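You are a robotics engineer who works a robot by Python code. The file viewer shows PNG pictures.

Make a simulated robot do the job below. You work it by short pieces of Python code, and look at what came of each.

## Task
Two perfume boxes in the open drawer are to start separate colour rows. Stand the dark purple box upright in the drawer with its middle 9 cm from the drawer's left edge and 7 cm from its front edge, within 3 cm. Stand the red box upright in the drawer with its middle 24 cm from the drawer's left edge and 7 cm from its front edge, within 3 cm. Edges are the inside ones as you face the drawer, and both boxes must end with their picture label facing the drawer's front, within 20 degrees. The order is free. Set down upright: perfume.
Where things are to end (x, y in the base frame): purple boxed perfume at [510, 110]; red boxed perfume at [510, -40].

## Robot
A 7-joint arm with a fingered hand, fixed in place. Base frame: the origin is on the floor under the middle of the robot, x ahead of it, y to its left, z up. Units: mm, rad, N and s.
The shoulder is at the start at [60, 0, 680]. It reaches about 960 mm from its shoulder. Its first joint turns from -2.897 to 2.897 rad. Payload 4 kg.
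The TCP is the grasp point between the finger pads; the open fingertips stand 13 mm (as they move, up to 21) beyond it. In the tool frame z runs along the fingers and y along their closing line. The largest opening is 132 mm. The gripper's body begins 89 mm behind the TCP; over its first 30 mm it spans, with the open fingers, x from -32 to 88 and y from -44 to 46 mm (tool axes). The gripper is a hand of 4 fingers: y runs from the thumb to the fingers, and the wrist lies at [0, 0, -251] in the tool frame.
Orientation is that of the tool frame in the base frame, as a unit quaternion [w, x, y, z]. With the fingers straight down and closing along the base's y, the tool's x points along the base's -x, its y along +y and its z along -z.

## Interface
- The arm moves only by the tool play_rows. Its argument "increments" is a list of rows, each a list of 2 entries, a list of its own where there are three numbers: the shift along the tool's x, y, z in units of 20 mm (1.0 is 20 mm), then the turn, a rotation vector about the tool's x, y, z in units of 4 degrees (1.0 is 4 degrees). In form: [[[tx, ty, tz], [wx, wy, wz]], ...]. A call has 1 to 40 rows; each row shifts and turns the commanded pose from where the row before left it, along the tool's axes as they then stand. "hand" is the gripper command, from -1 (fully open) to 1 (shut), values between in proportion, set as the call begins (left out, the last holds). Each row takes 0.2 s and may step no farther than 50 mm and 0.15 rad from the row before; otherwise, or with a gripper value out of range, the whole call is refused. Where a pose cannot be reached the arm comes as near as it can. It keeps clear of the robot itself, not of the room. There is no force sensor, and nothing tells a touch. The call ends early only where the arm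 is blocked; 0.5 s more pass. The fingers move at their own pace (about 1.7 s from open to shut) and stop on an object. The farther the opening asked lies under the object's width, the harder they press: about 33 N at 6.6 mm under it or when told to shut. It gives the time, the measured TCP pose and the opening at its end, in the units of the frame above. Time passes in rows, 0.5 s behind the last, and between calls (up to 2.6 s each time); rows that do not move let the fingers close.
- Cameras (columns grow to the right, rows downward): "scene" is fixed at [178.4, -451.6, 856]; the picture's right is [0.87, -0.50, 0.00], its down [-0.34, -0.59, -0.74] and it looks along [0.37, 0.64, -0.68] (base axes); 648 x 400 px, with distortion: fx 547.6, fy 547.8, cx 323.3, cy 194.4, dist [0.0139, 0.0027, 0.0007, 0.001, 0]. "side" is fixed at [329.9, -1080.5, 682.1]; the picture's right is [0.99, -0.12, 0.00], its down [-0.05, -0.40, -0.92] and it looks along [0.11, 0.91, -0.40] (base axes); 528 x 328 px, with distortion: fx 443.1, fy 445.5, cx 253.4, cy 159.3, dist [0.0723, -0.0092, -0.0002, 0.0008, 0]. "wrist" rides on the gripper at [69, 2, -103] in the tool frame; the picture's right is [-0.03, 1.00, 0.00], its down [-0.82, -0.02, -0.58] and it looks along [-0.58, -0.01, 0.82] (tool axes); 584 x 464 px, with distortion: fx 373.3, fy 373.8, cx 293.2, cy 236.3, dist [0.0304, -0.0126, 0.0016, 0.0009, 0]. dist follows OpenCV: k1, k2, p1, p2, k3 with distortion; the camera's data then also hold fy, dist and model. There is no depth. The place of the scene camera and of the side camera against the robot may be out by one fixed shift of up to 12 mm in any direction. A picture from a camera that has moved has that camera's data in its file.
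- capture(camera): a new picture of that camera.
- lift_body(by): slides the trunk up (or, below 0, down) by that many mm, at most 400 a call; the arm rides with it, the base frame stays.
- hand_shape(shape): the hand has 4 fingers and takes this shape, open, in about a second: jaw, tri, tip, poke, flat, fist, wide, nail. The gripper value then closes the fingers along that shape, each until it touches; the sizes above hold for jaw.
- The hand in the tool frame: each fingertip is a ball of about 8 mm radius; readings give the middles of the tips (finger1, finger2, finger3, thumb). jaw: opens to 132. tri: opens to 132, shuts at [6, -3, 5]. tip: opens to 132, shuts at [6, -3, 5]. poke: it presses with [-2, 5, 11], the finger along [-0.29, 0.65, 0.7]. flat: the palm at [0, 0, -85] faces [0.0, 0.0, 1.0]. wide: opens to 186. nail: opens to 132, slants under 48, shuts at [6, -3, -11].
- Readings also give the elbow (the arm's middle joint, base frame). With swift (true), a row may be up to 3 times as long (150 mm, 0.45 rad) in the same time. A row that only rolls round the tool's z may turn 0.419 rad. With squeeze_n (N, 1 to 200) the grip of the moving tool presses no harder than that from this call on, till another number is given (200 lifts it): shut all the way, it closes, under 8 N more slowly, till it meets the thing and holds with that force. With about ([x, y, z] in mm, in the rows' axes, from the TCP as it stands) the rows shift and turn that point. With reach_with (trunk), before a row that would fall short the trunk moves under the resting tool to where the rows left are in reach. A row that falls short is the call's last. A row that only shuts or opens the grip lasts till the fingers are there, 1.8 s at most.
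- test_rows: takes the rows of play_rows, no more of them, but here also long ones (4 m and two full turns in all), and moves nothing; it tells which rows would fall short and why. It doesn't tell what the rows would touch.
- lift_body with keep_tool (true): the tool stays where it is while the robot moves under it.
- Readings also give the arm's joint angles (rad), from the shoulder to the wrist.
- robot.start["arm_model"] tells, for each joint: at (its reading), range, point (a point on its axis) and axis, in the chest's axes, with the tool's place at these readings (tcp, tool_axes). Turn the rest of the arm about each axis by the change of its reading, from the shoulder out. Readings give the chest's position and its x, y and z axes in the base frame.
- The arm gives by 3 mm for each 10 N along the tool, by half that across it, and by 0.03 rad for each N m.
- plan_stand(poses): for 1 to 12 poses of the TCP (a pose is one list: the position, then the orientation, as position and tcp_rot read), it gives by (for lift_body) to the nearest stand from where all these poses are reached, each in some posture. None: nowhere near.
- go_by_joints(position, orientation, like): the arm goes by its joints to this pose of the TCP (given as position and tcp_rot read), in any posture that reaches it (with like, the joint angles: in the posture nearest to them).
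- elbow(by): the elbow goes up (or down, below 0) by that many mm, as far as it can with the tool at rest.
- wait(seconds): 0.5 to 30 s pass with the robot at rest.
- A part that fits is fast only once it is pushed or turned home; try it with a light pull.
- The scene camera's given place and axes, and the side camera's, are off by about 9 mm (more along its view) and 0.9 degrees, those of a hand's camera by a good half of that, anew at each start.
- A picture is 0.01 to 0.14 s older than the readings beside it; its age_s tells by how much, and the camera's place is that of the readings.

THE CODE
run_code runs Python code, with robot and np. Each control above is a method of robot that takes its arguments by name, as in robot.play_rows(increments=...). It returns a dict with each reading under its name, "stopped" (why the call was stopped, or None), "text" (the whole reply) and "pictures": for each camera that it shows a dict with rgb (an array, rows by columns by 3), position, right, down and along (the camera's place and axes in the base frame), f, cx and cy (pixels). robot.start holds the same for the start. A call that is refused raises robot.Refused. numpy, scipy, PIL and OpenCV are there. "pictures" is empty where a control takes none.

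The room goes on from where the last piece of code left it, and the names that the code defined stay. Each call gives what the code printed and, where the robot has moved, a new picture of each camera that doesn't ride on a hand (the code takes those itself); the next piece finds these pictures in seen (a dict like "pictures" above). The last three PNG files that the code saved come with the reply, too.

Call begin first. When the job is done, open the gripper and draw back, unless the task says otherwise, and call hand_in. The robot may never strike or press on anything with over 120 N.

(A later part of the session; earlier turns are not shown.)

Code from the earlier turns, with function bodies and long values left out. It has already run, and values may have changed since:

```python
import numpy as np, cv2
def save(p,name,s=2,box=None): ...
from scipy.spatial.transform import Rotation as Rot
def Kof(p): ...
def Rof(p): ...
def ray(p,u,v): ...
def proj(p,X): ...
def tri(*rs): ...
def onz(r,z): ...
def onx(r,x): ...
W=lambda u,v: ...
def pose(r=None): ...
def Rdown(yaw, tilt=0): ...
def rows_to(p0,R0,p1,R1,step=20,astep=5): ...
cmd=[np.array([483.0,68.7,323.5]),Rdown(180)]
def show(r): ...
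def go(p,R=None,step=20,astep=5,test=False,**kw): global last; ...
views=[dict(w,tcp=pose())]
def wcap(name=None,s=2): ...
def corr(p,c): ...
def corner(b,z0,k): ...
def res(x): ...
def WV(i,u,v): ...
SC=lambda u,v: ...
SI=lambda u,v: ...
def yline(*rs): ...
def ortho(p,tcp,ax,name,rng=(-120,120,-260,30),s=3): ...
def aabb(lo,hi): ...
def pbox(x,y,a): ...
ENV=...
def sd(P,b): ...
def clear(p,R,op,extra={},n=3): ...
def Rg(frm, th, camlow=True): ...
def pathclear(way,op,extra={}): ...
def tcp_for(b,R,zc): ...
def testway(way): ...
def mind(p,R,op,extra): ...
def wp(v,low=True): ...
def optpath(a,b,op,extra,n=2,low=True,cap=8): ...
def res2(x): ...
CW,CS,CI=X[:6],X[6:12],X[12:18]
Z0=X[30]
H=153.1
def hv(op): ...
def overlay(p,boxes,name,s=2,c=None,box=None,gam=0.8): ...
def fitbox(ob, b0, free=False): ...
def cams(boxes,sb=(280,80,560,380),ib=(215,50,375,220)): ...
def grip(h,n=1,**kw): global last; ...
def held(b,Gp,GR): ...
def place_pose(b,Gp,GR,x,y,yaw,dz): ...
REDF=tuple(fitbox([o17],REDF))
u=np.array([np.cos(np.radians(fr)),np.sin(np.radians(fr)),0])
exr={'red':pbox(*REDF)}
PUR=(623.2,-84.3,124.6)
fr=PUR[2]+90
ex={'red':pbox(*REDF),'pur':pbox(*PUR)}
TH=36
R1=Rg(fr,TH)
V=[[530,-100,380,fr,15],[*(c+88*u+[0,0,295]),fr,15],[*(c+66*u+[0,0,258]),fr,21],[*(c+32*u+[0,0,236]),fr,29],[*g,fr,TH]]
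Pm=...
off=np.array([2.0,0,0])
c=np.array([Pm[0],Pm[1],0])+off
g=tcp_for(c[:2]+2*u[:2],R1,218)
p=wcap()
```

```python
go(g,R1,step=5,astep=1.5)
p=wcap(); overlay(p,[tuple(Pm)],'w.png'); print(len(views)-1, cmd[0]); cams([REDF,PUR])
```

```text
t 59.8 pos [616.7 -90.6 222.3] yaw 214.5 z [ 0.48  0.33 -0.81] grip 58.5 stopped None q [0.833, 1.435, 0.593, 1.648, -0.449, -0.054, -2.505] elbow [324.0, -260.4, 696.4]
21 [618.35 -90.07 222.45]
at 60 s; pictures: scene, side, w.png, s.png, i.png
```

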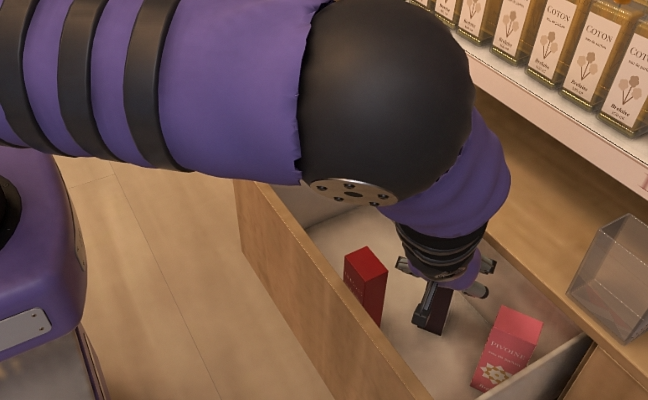

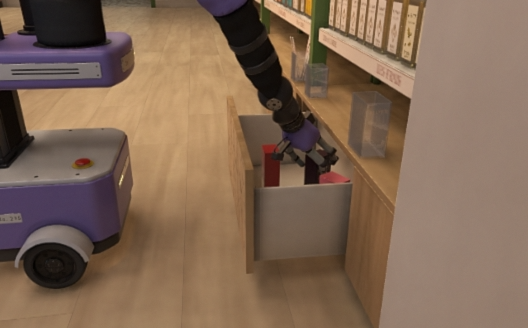

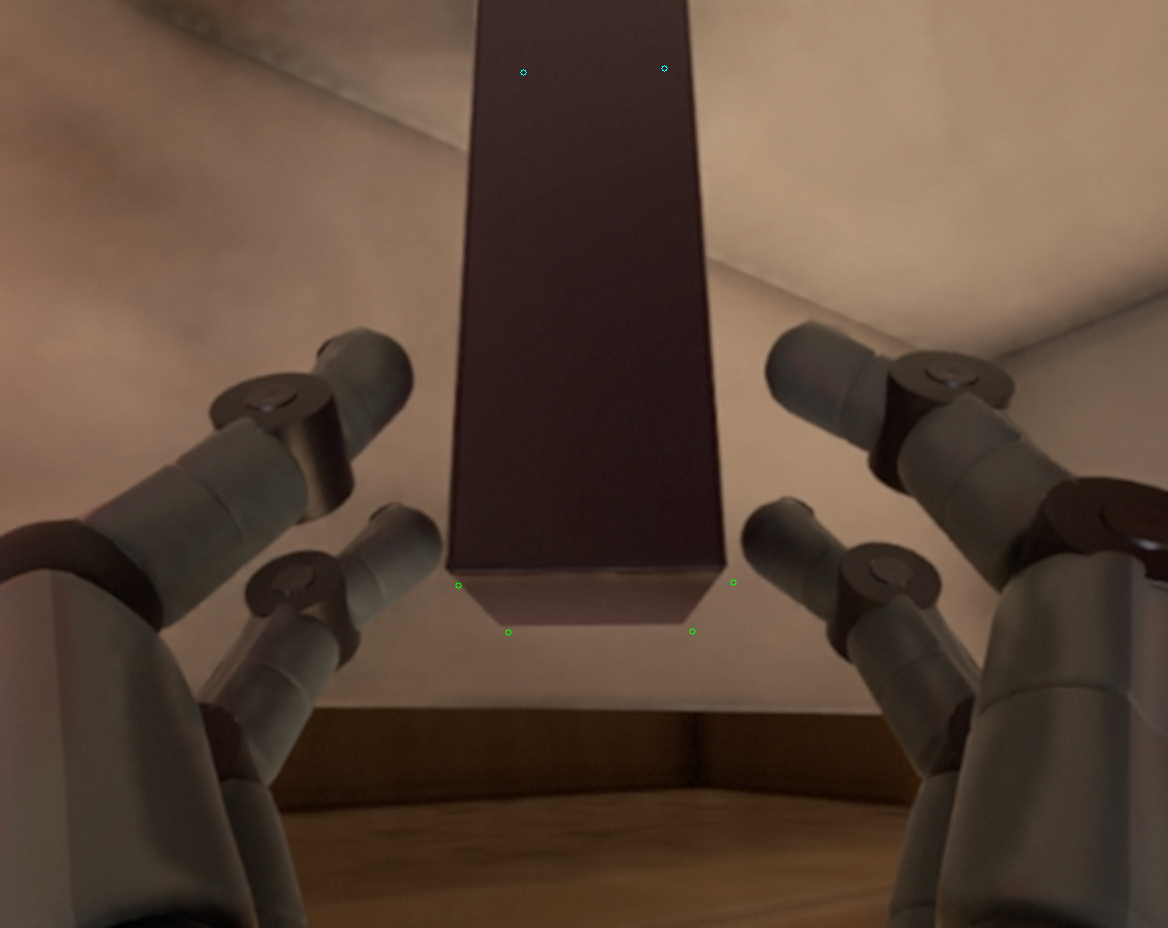

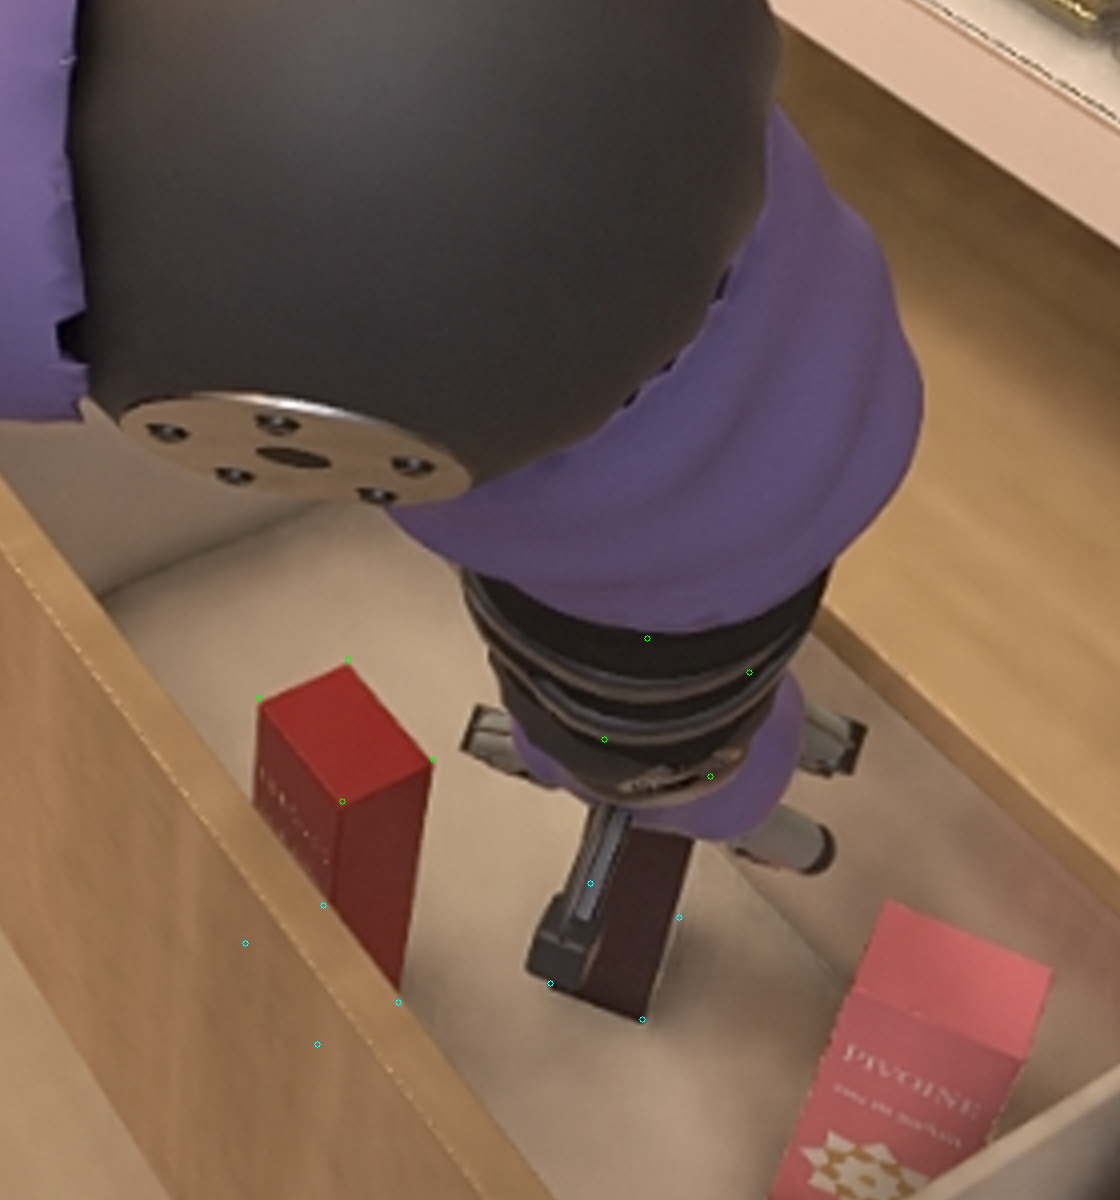

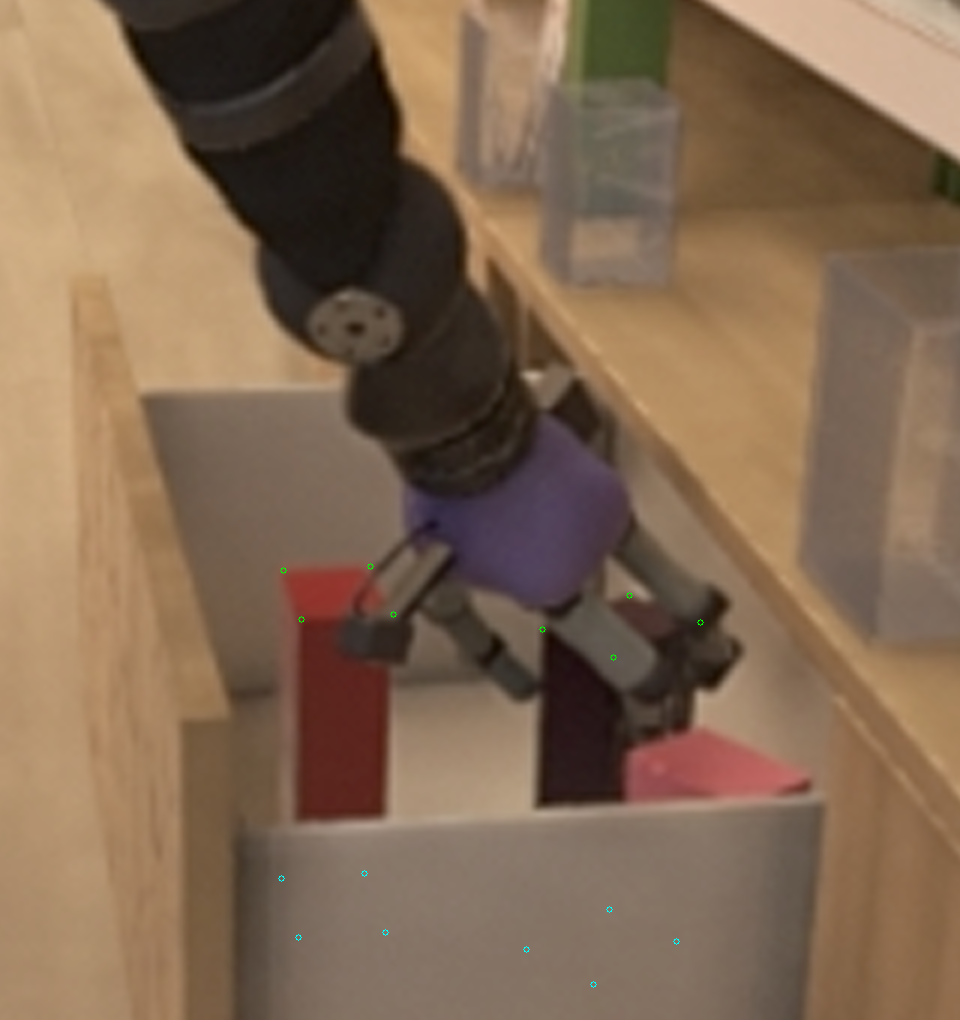

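```python
go(cmd[0]+cmd[1].apply([0,-0.7,0])+[0,0,-0.5],hand=hv(47))
grip(1.0,1,squeeze_n=18)
last=robot.wait(seconds=0.5); show(last); print(last['fingertips'])
p=wcap(); overlay(p,[tuple(Pm)],'w.png'); print(len(views)-1)
Gp2,GR2=pose(); Gc=(cmd[0].copy(),cmd[1])
```

```text
t 60.9 pos [616.2 -89.2 219.9] yaw 214.5 z [ 0.48  0.33 -0.81] grip 45.9 stopped None q [0.834, 1.44, 0.593, 1.641, -0.45, -0.052, -2.506] elbow [325.7, -260.5, 696.7]
t 62.9 pos [615.8 -89.2 220.4] yaw 214.5 z [ 0.48  0.33 -0.81] grip 34.6 stopped None q [0.834, 1.438, 0.593, 1.644, -0.45, -0.052, -2.505] elbow [325.8, -261.0, 698.6]
[[18.1, 26.2, 4.8], [-18.4, 26.3, 4.9], [-18.0, -23.9, 5.1], [18.0, -23.9, 5.1]]
t 63.4 pos [617.4 -90.6 222.4] yaw 214.5 z [ 0.48  0.33 -0.81] grip 34.6 stopped None q [0.834, 1.436, 0.593, 1.644, -0.45, -0.052, -2.505] elbow [324.1, -260.8, 697.5]
[[18.1, 26.2, 4.8], [-18.4, 26.3, 4.9], [-18.0, -23.9, 5.1], [18.0, -23.9, 5.1]]
22
at 63 s; pictures: scene, side, w.png
```

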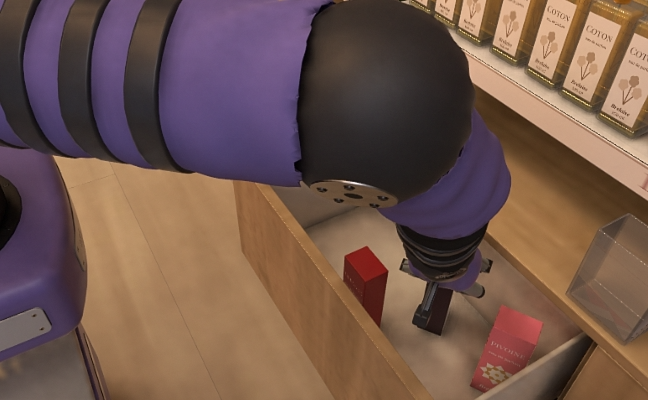

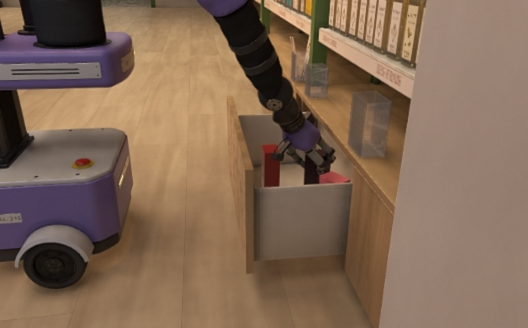

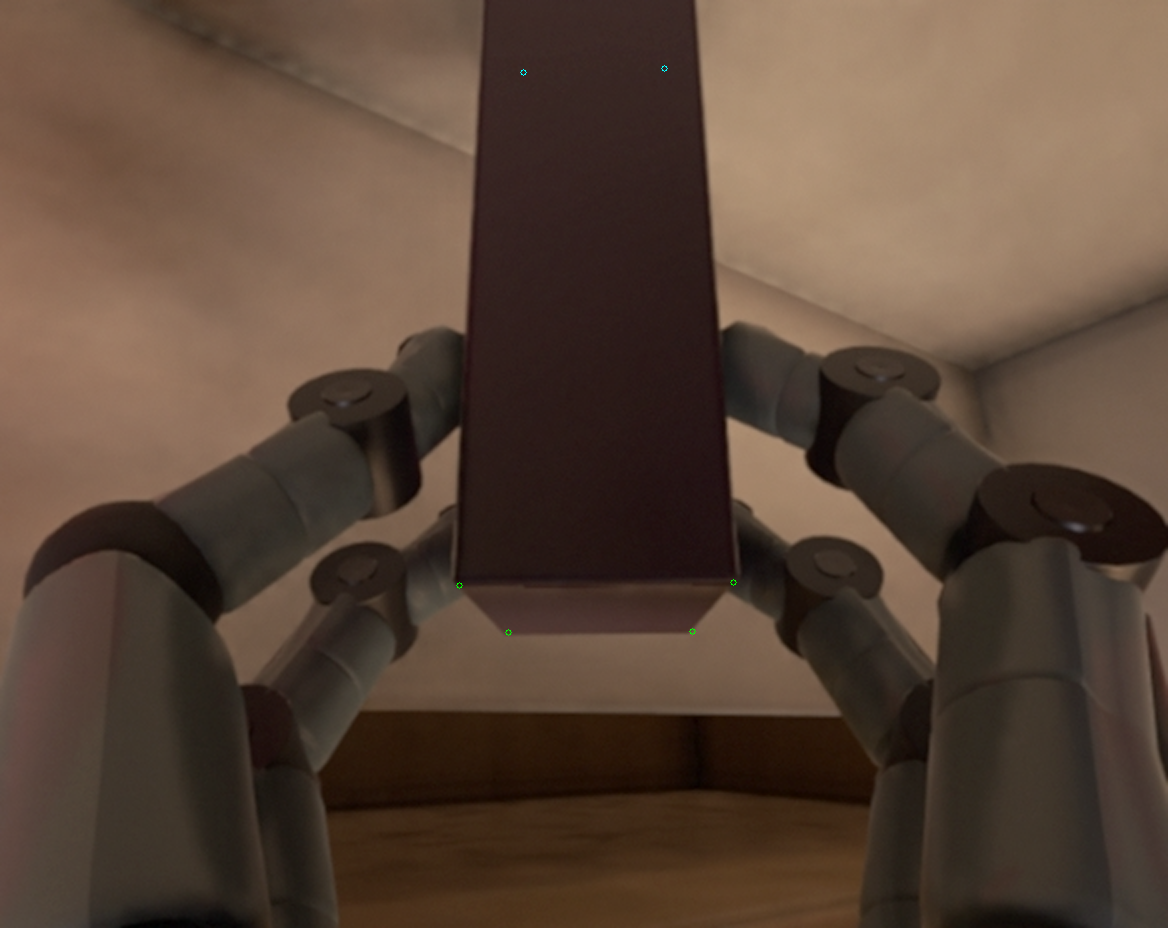

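```python
Gm=np.array([616.5,-89.7,221.0]); PB=(620.6,-86.6,124.7)
def boxpts(b,Gp,GR):
    pts=[]
    for a in np.linspace(-19.5,19.5,4):
        for t in np.linspace(-27.5,27.5,5):
            for z in np.linspace(0,H,8): pts.append([a,t,z])
    Wp=Rot.from_rotvec([0,0,np.radians(b[2])]).apply(pts)+[b[0],b[1],Z0]
    return GR.inv().apply(Wp-Gp)
BP=boxpts(PB,Gm,GR2)
def boxclear(way,extra):
    for (p0,R0),(p1,R1) in zip(way[:-1],way[1:]):
        rv=(R0.inv()*R1).as_rotvec(); best={}
        for t in np.linspace(0,1,15):
            Q=np.c_[(R0*Rot.from_rotvec(rv*t)).apply(BP)+np.array(p0)*(1-t)+np.array(p1)*t,np.zeros(len(BP))]
            for k,b in {**ENV,**extra}.items(): best[k]=min(best.get(k,999),round(sd(Q,b).min()))
        print('box',np.round(p1),sorted((v,k) for k,v in best.items())[:3])
pp=lambda x,y,a,dz: place_pose(PB,Gm,GR2,x,y,a,dz)
wayP=[pp(PB[0],PB[1],PB[2],0),pp(PB[0]-1,PB[1]-1,PB[2],6),pp(590,-108,134,14),pp(543,-125,153,25),pp(535,-122,158,100),pp(533,-115,160,185),pp(528,108,180,185),pp(522,110,180,60),pp(513,110,180,12),pp(513,110,180,0)]
pathclear(wayP,36,exr); boxclear(wayP,exr)
rows=[]
for (p0,R0),(p1,R1_) in zip(wayP[:-1],wayP[1:]): rows+=rows_to(np.array(p0,float),R0,p1,R1_,80,20)
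print(robot.test_rows(increments=rows)['text'])
cmd[0],cmd[1]=Gm.copy(),GR2
go(*wayP[1],step=3); go(*wayP[2],step=7,astep=2)
p=wcap(); hb=held(PB,Gm,GR2); print(hb); overlay(p,[hb],'w.png'); cams([hb,REDF])
```

```text
[616. -91. 227.] [(14, 'counter', 'finger', 0.79), (16, 'red', 'finger', 0.0), (27, 'pink', 'finger', 0.0), (32, 'back', 'finger', 0.0)]
[ 586. -112.  235.] [(14, 'counter', 'finger', 0.0), (16, 'red', 'finger', 0.07), (21, 'pink', 'finger', 1.0), (30, 'frontin', 'cam', 0.93)]
[ 541. -130.  246.] [(18, 'right', 'cam', 1.0), (21, 'pink', 'finger', 0.0), (22, 'front', 'cam', 1.0), (22, 'red', 'finger', 0.29)]
[ 533. -127.  321.] [(18, 'right', 'cam', 0.0), (22, 'front', 'cam', 0.0), (25, 'frontin', 'finger', 0.0), (30, 'pink', 'finger', 0.0)]
[ 531. -120.  406.] [(39, 'front', 'finger', 0.0), (41, 'counter', 'finger', 0.0), (58, 'frontin', 'finger', 0.0), (81, 'pink', 'finger', 0.0)]
[528. 103. 406.] [(42, 'clear', 'finger', 1.0), (77, 'counter', 'finger', 0.79), (89, 'clear2', 'finger', 0.0), (91, 'shelf', 'finger', 0.93)]
[522. 105. 281.] [(30, 'front', 'finger', 0.93), (31, 'frontin', 'finger', 1.0), (40, 'clear', 'finger', 0.14), (42, 'counter', 'finger', 0.71)]
[513. 105. 233.] [(11, 'frontin', 'finger', 0.93), (21, 'front', 'finger', 0.93), (25, 'red', 'cam', 1.0), (43, 'counter', 'finger', 0.0)]
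[513. 105. 221.] [(11, 'frontin', 'finger', 0.0), (13, 'red', 'cam', 1.0), (21, 'front', 'finger', 0.0), (62, 'counter', 'finger', 0.0)]
box [616. -91. 227.] [(34, 'back'), (62, 'red'), (69, 'counter')]
box [ 586. -112.  235.] [(35, 'back'), (56, 'red'), (61, 'counter')]
box [ 541. -130.  246.] [(32, 'red'), (59, 'counter'), (62, 'pink')]
box [ 533. -127.  321.] [(28, 'red'), (58, 'counter'), (65, 'frontin')]
box [ 531. -120.  406.] [(24, 'red'), (62, 'counter'), (63, 'frontin')]
box [528. 103. 406.] [(32, 'red'), (62, 'left'), (64, 'counter')]
box [522. 105. 281.] [(59, 'left'), (60, 'frontin'), (70, 'front')]
box [513. 105. 233.] [(52, 'frontin'), (59, 'left'), (62, 'front')]
box [513. 105. 221.] [(52, 'frontin'), (59, 'left'), (62, 'front')]
every row is in reach
fingertips at the last pose, as now bent (base frame): [[487.0, 92.0, 208.0], [487.0, 121.0, 229.0], [537.0, 121.0, 229.0], [537.0, 92.0, 208.0]]
t 64.6 pos [615.7 -91.5 227.8] yaw 214.4 z [ 0.49  0.33 -0.81] grip 34.6 stopped None q [0.85, 1.428, 0.604, 1.656, -0.456, -0.049, -2.505] elbow [318.3, -264.6, 702.2]
t 66.4 pos [ 585.2 -113.2  235.8] yaw 223.8 z [ 0.43  0.41 -0.81] grip 34.6 stopped None q [1.014, 1.47, 0.712, 1.658, -0.593, 0.141, -2.644] elbow [276.8, -300.7, 688.6]
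(np.float64(588.9223257634268), np.float64(-108.30254583770949), np.float64(134.29301336681382), np.float64(14.844060223848842))
at 66 s; pictures: scene, side, w.png, s.png, i.png
```

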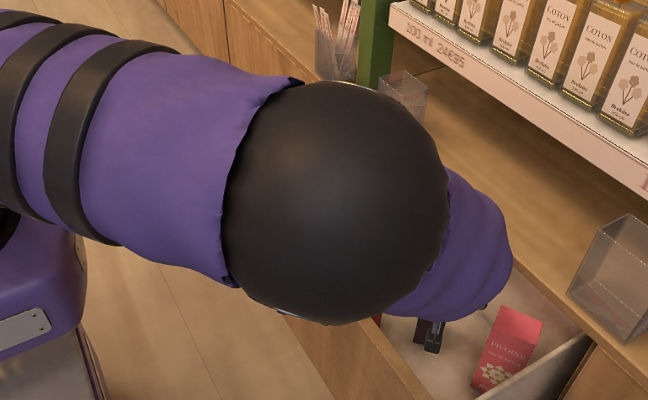

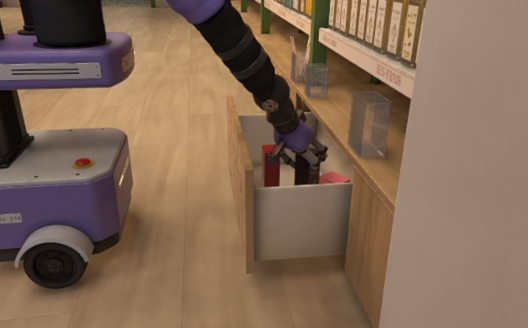

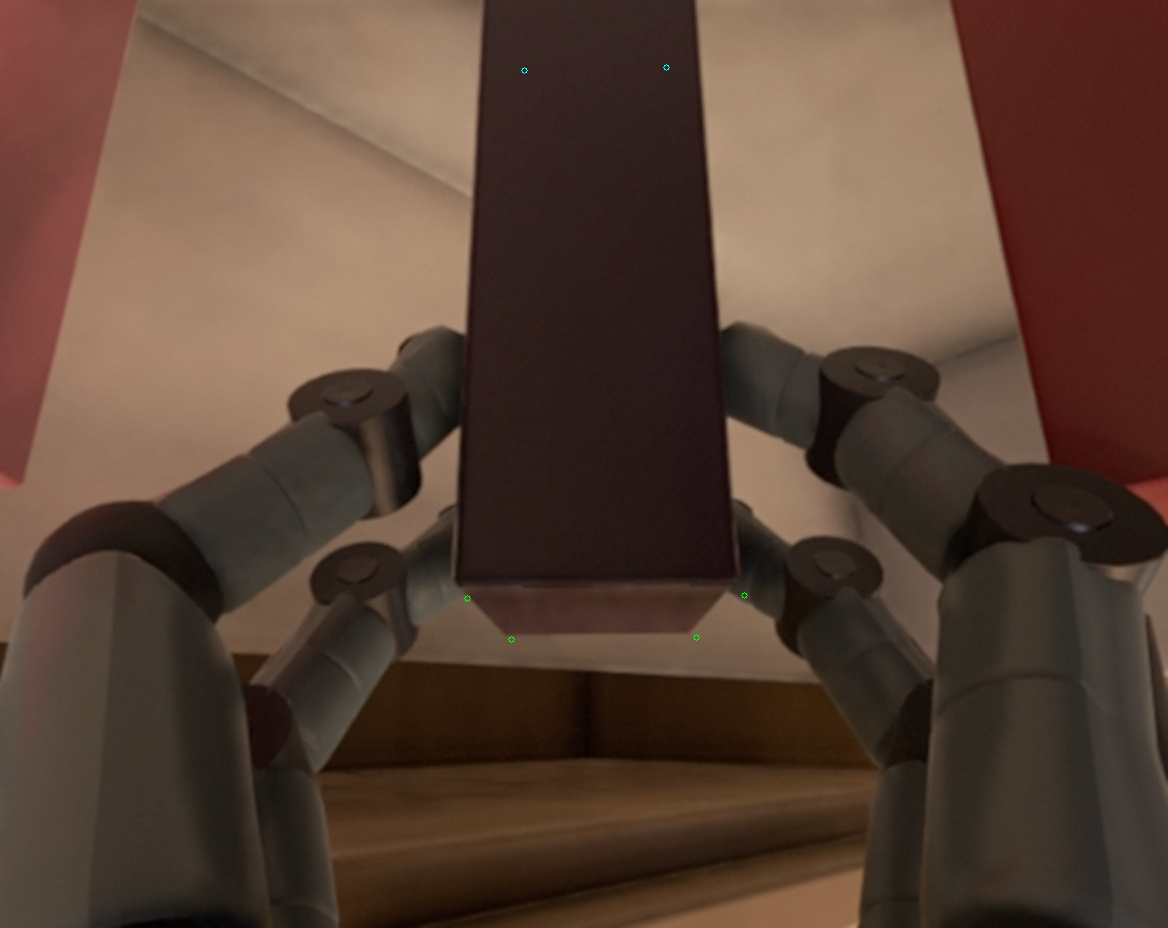

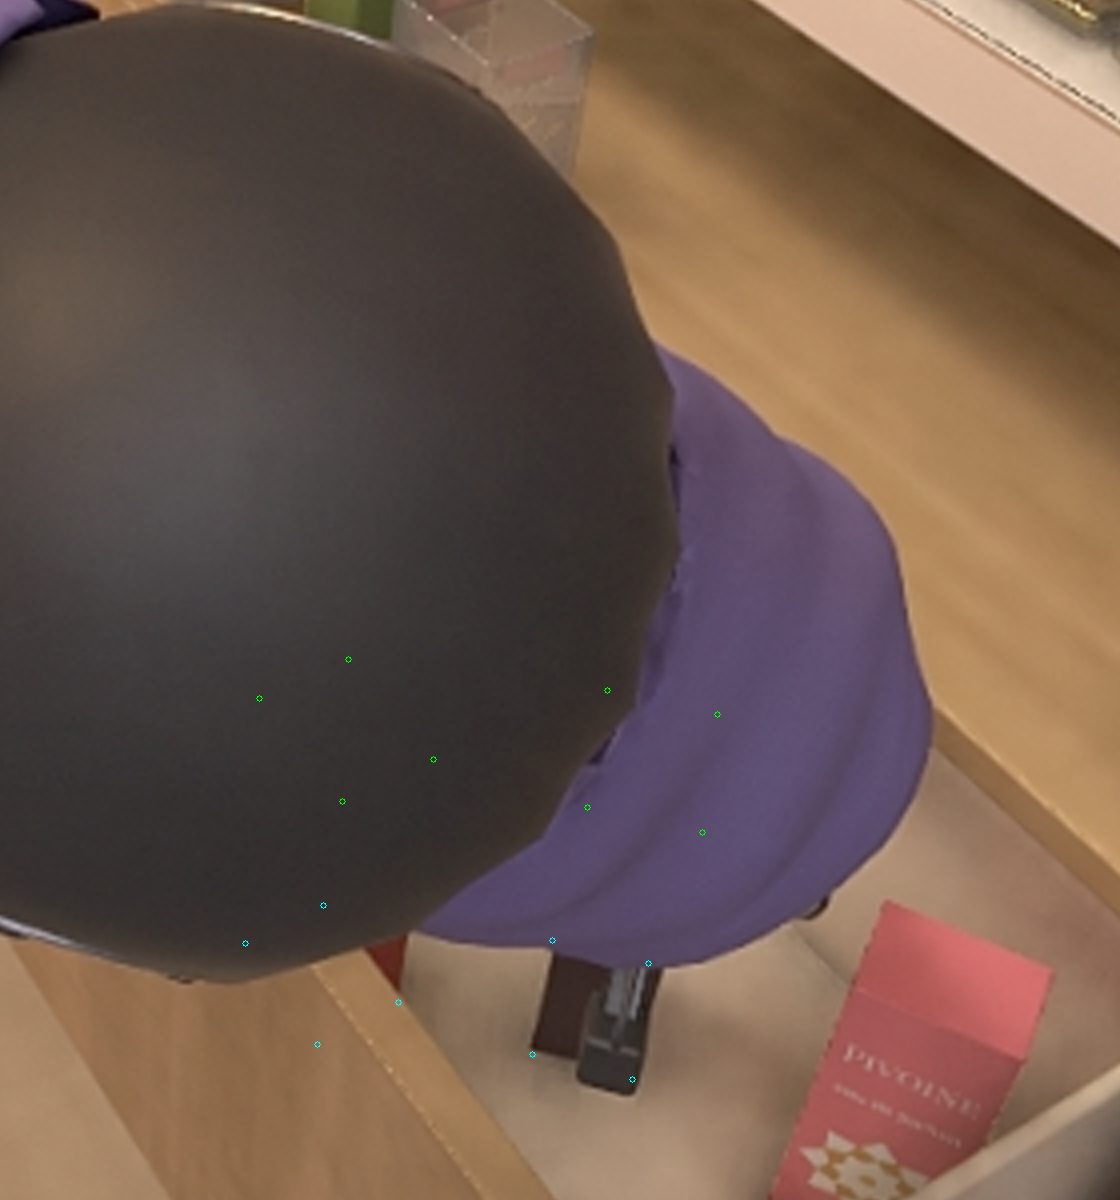

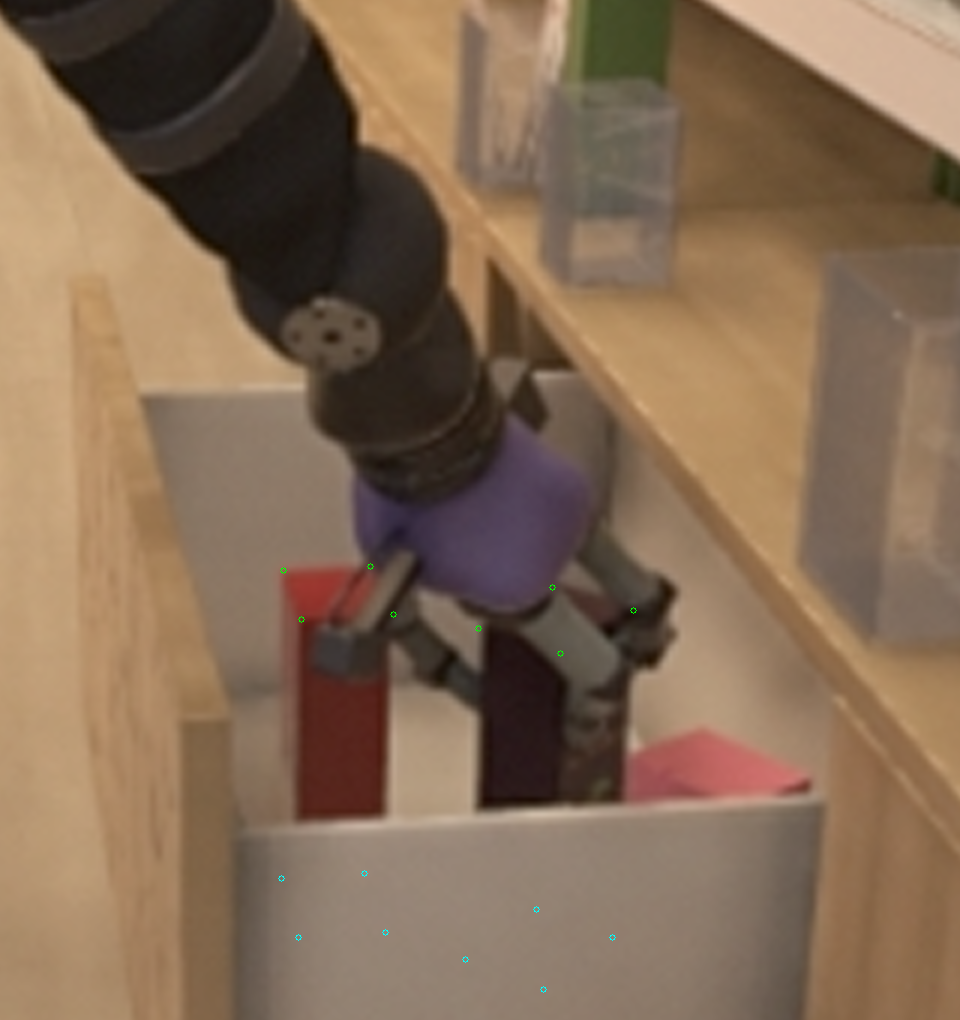

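```python
go(*wayP[3],step=9,astep=3); go(*wayP[4],step=12,astep=3)
print(last['text'])
p=wcap(); hb=held(PB,Gm,GR2); print(hb); overlay(p,[hb],'w.png')
overlay(robot.capture(camera='side')['pictures']['side'],[hb,REDF],'i.png',6,CI,(215,50,375,220))
```

```text
t 68.2 pos [ 541.2 -130.6  245.8] yaw 242.8 z [ 0.27  0.53 -0.81] grip 34.6 stopped None q [1.216, 1.602, 0.93, 1.602, -0.855, 0.552, -2.847] elbow [217.3, -336.3, 647.8]
t 70.0 pos [ 533.4 -128.1  322.1] yaw 248.2 z [ 0.23  0.54 -0.81] grip 34.6 stopped None q [1.267, 1.466, 1.037, 1.712, -0.819, 0.677, -2.841] elbow [200.2, -344.0, 695.2]
t: 70.0
position: [533.4, -128.1, 322.1]
tcp_rot: [0.259, -0.532, 0.788, 0.17]
grip_width: 34.6
shape: jaw
fingertips: [[18.1, 26.2, 4.8], [-18.0, 24.9, 5.1], [-18.0, -23.9, 5.1], [18.0, -23.9, 5.1]]
joint angles: [1.267, 1.466, 1.037, 1.712, -0.819, 0.677, -2.841]
elbow: [200.2, -344.0, 695.2]
joints allow a turn about the tool's z of: [6.283, -0.349]
trunk travel left (down, up): [-125.0, 465.0]
chest position: [0.8, -0.7, 675.2]
chest axes: [[1.0, 0.0, -0.0004], [0.0, 1.0, 0.0002], [0.0004, -0.0002, 1.0]]
(np.float64(535.6746733116219), np.float64(-122.65061416366323), np.float64(158.34868462577822), np.float64(101.13259763649562))
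at 70 s; pictures: scene, side, w.png, i.png
```

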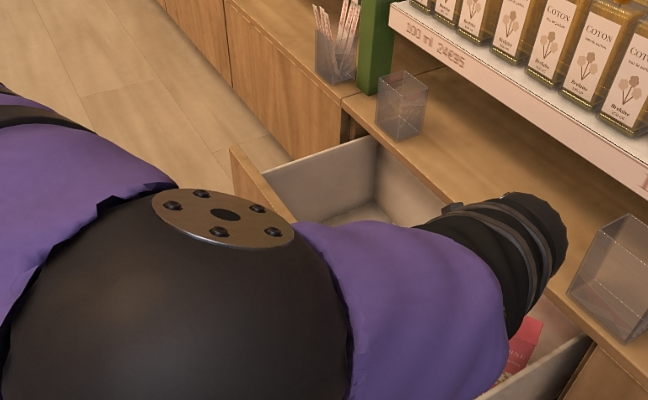

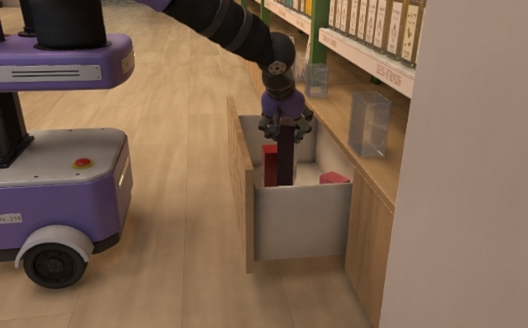

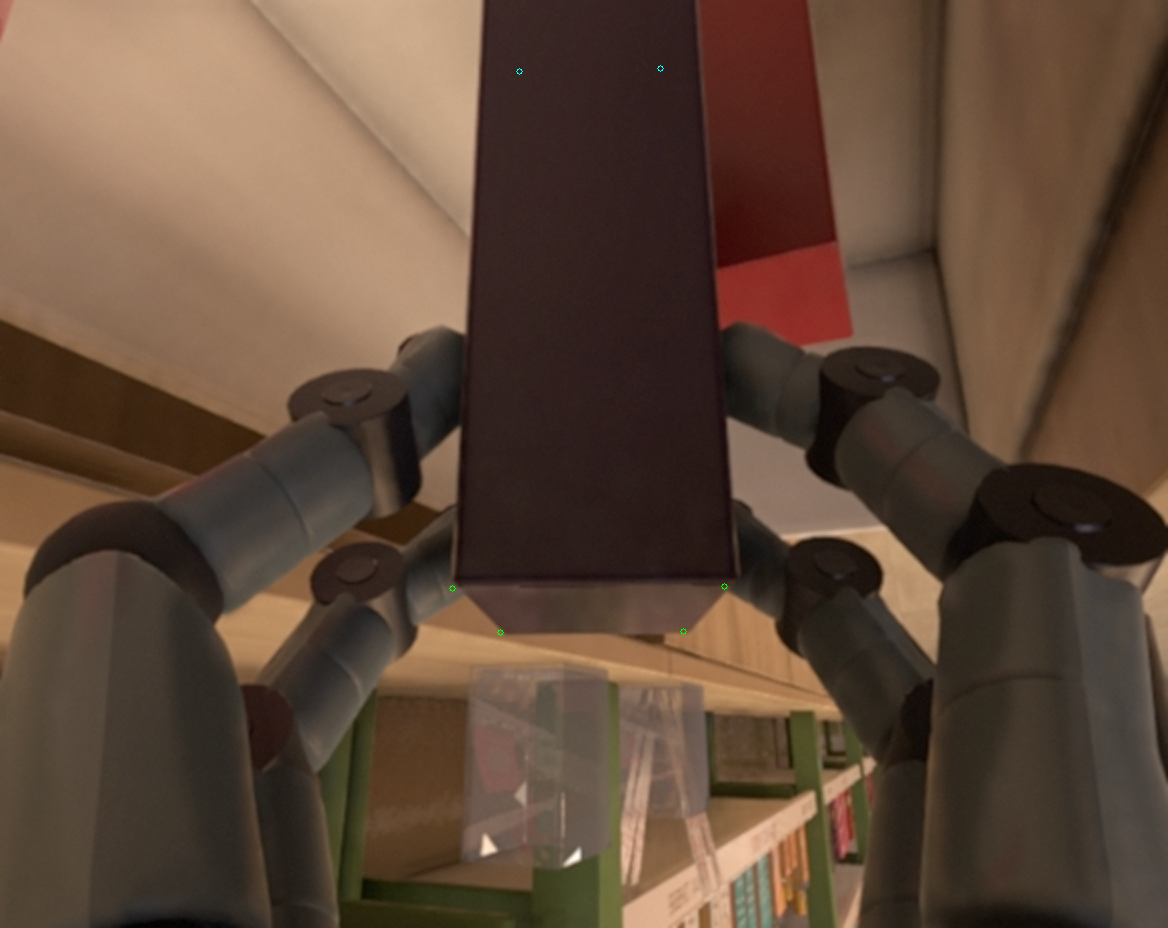

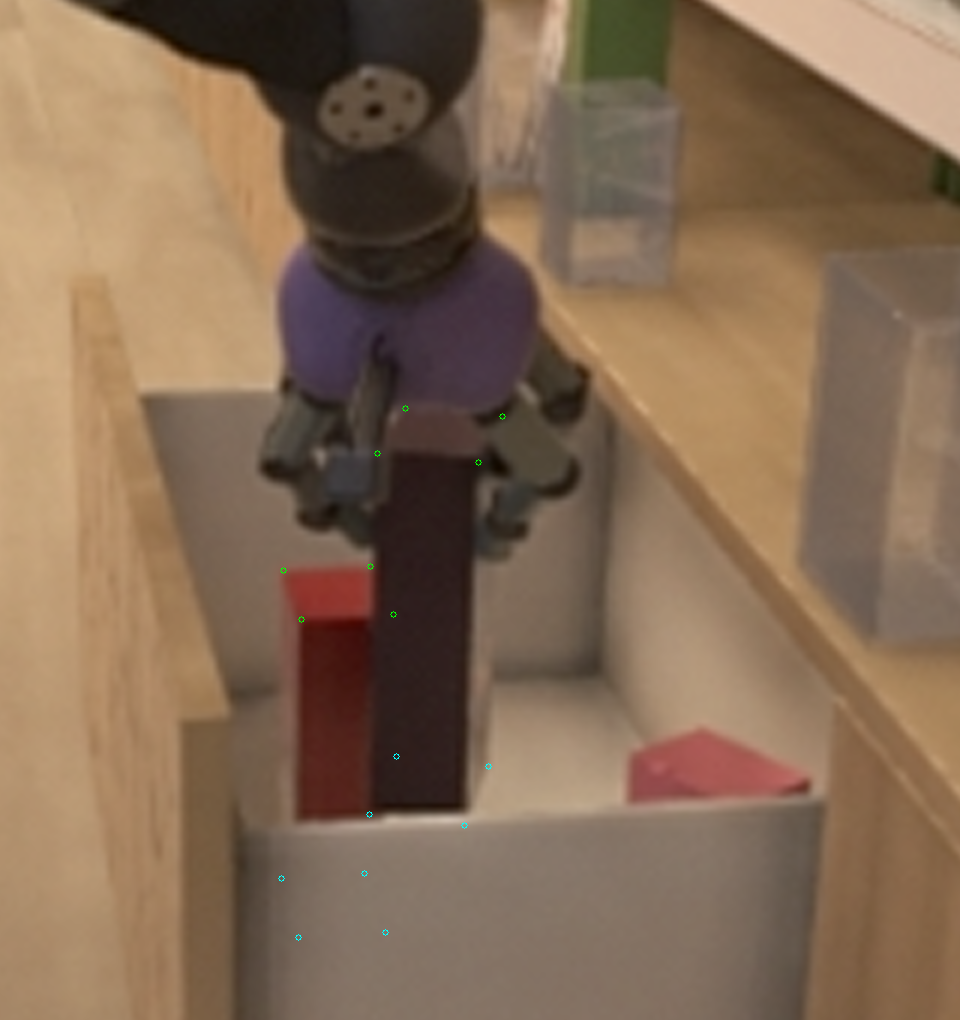

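```python
testway([tuple(cmd)]+wayP[5:])
r=go(*wayP[5],step=14,astep=3)
if not r['stopped'] and abs(pose()[0][2]-wayP[5][0][2])<5:
    r=go(*wayP[6],step=16,astep=3)
p=wcap(); hb=held(PB,Gm,GR2); print(hb); overlay(p,[hb],'w.png'); cams([hb,REDF],sb=(230,40,510,340),ib=(215,20,375,200))
```

```text
every row is in reach
fingertips at the last pose, as now bent (base frame): [[487.0, 92.0, 208.0], [488.0, 121.0, 229.0], [537.0, 121.0, 230.0], [537.0, 92.0, 208.0]]
t 71.9 pos [ 531.9 -121.   407.1] yaw 250.2 z [ 0.21  0.55 -0.81] grip 34.0 stopped None q [1.302, 1.325, 1.148, 1.787, -0.738, 0.771, -2.805] elbow [190.8, -340.7, 752.2]
t 75.1 pos [528.2 100.5 409.1] yaw 269.7 z [ 0.01  0.59 -0.81] grip 33.9 stopped None q [0.883, 1.292, 1.14, 1.89, -0.796, 0.654, -2.646] elbow [311.3, -258.2, 761.3]
(np.float64(528.2584374969854), np.float64(106.19357070343088), np.float64(179.88182663571644), np.float64(188.1231461844905))
at 75 s; pictures: scene, side, w.png, s.png, i.png
```

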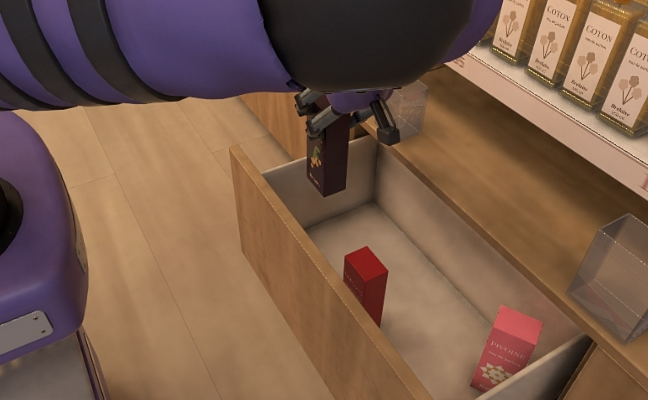

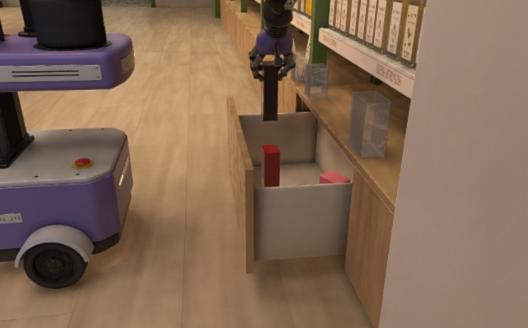

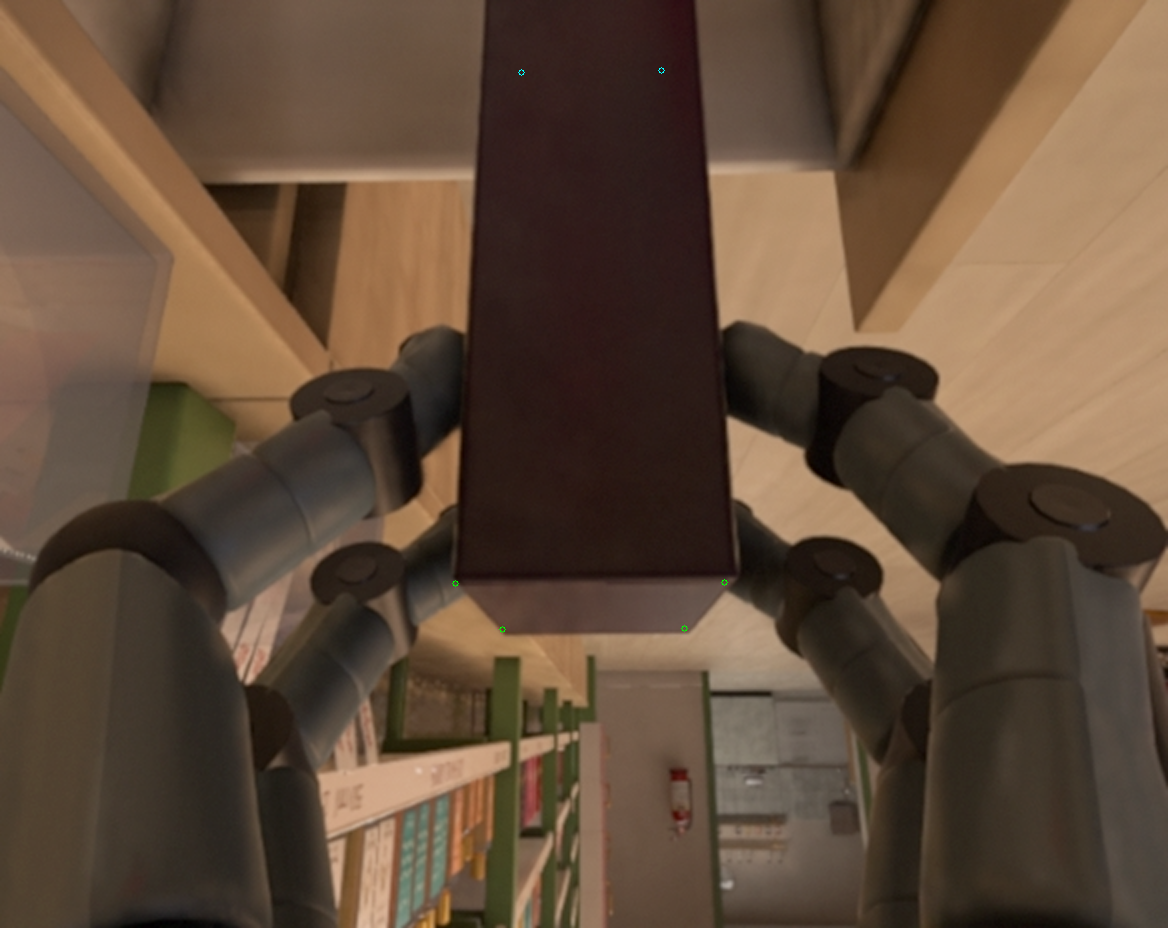

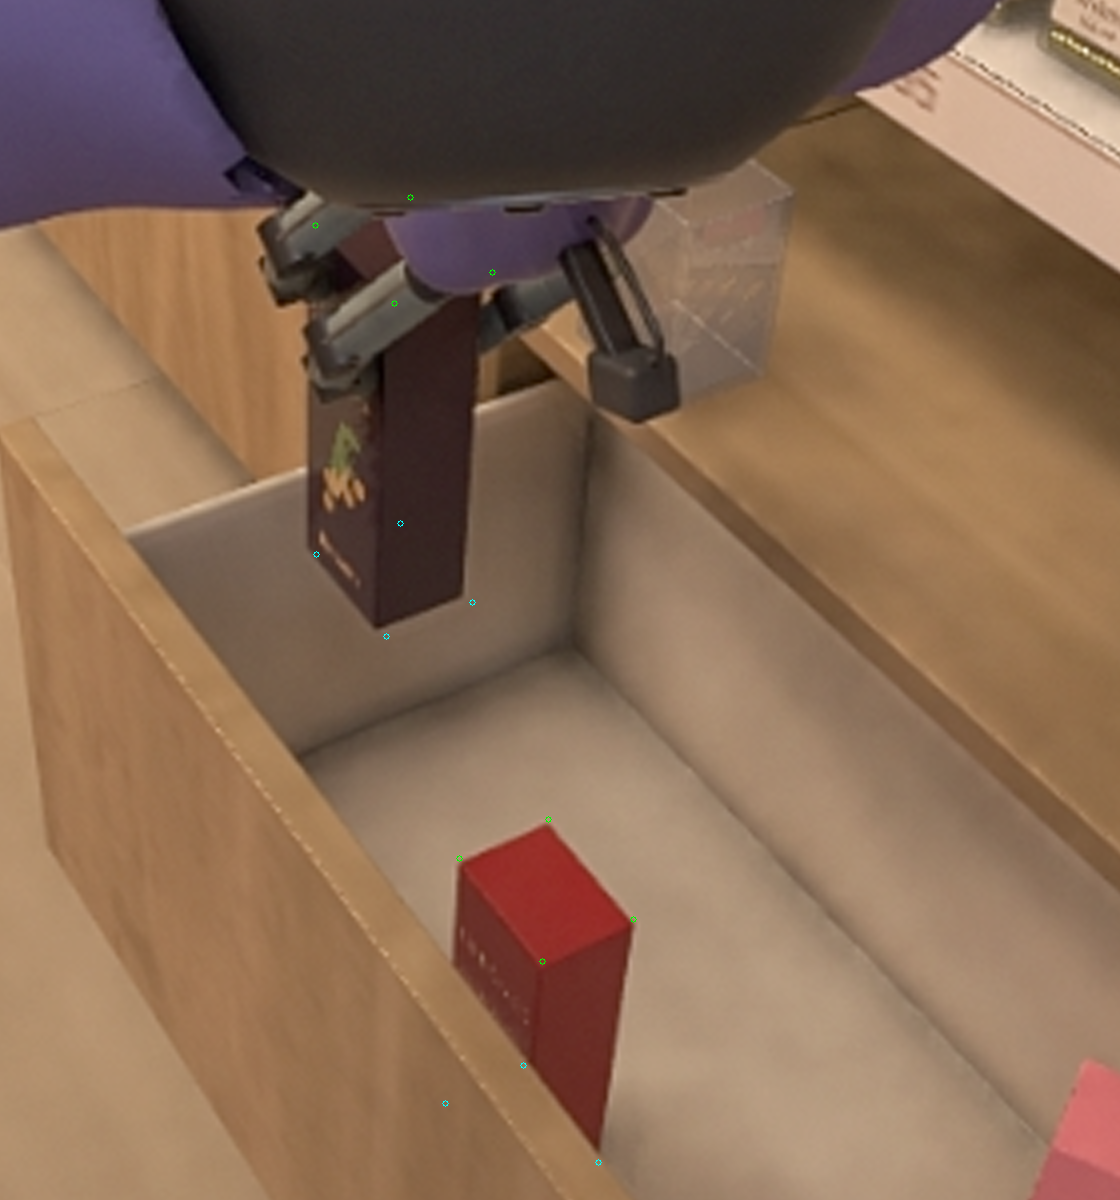

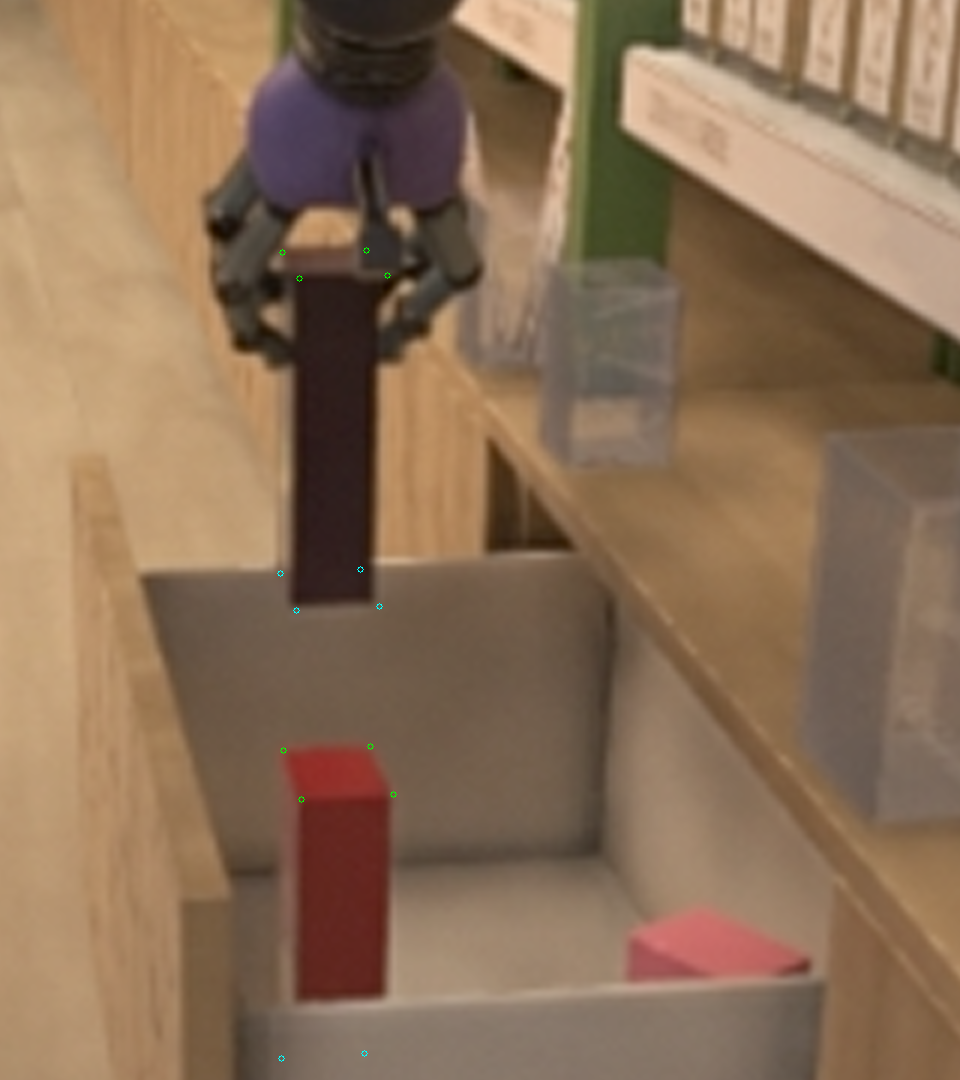

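```python
def pp2(x,y,dz,corrdeg=1.0):
    P,R=pp(x,y,180,dz); return P,Rot.from_rotvec([-np.radians(corrdeg),0,0])*R
print(pp2(513,111,0)[1].as_matrix()[:,2],pp(513,111,180,0)[1].as_matrix()[:,2])
go(*pp2(523,111,60),step=14); go(*pp2(515,111,15),step=8)
p=wcap(); hb=held(PB,Gm,GR2); print(hb); overlay(p,[hb],'w.png'); cams([hb,REDF],sb=(230,80,510,380))
```

```text
[ 0.01  0.57 -0.82] [ 0.01  0.58 -0.81]
t 77.5 pos [522.4 104.6 283.6] yaw 269.8 z [ 0.01  0.57 -0.82] grip 33.9 stopped None q [0.785, 1.484, 0.944, 1.785, -0.93, 0.511, -2.688] elbow [343.2, -240.7, 689.4]
t 79.2 pos [515.4 104.5 237.9] yaw 269.9 z [ 0.01  0.57 -0.82] grip 33.9 stopped None q [0.766, 1.564, 0.888, 1.737, -0.967, 0.466, -2.714] elbow [345.7, -235.4, 656.1]
(np.float64(515.1957519277695), np.float64(107.87394434432831), np.float64(180.08075900168186), np.float64(16.842174294010945))
at 79 s; pictures: scene, side, w.png, s.png, i.png
```

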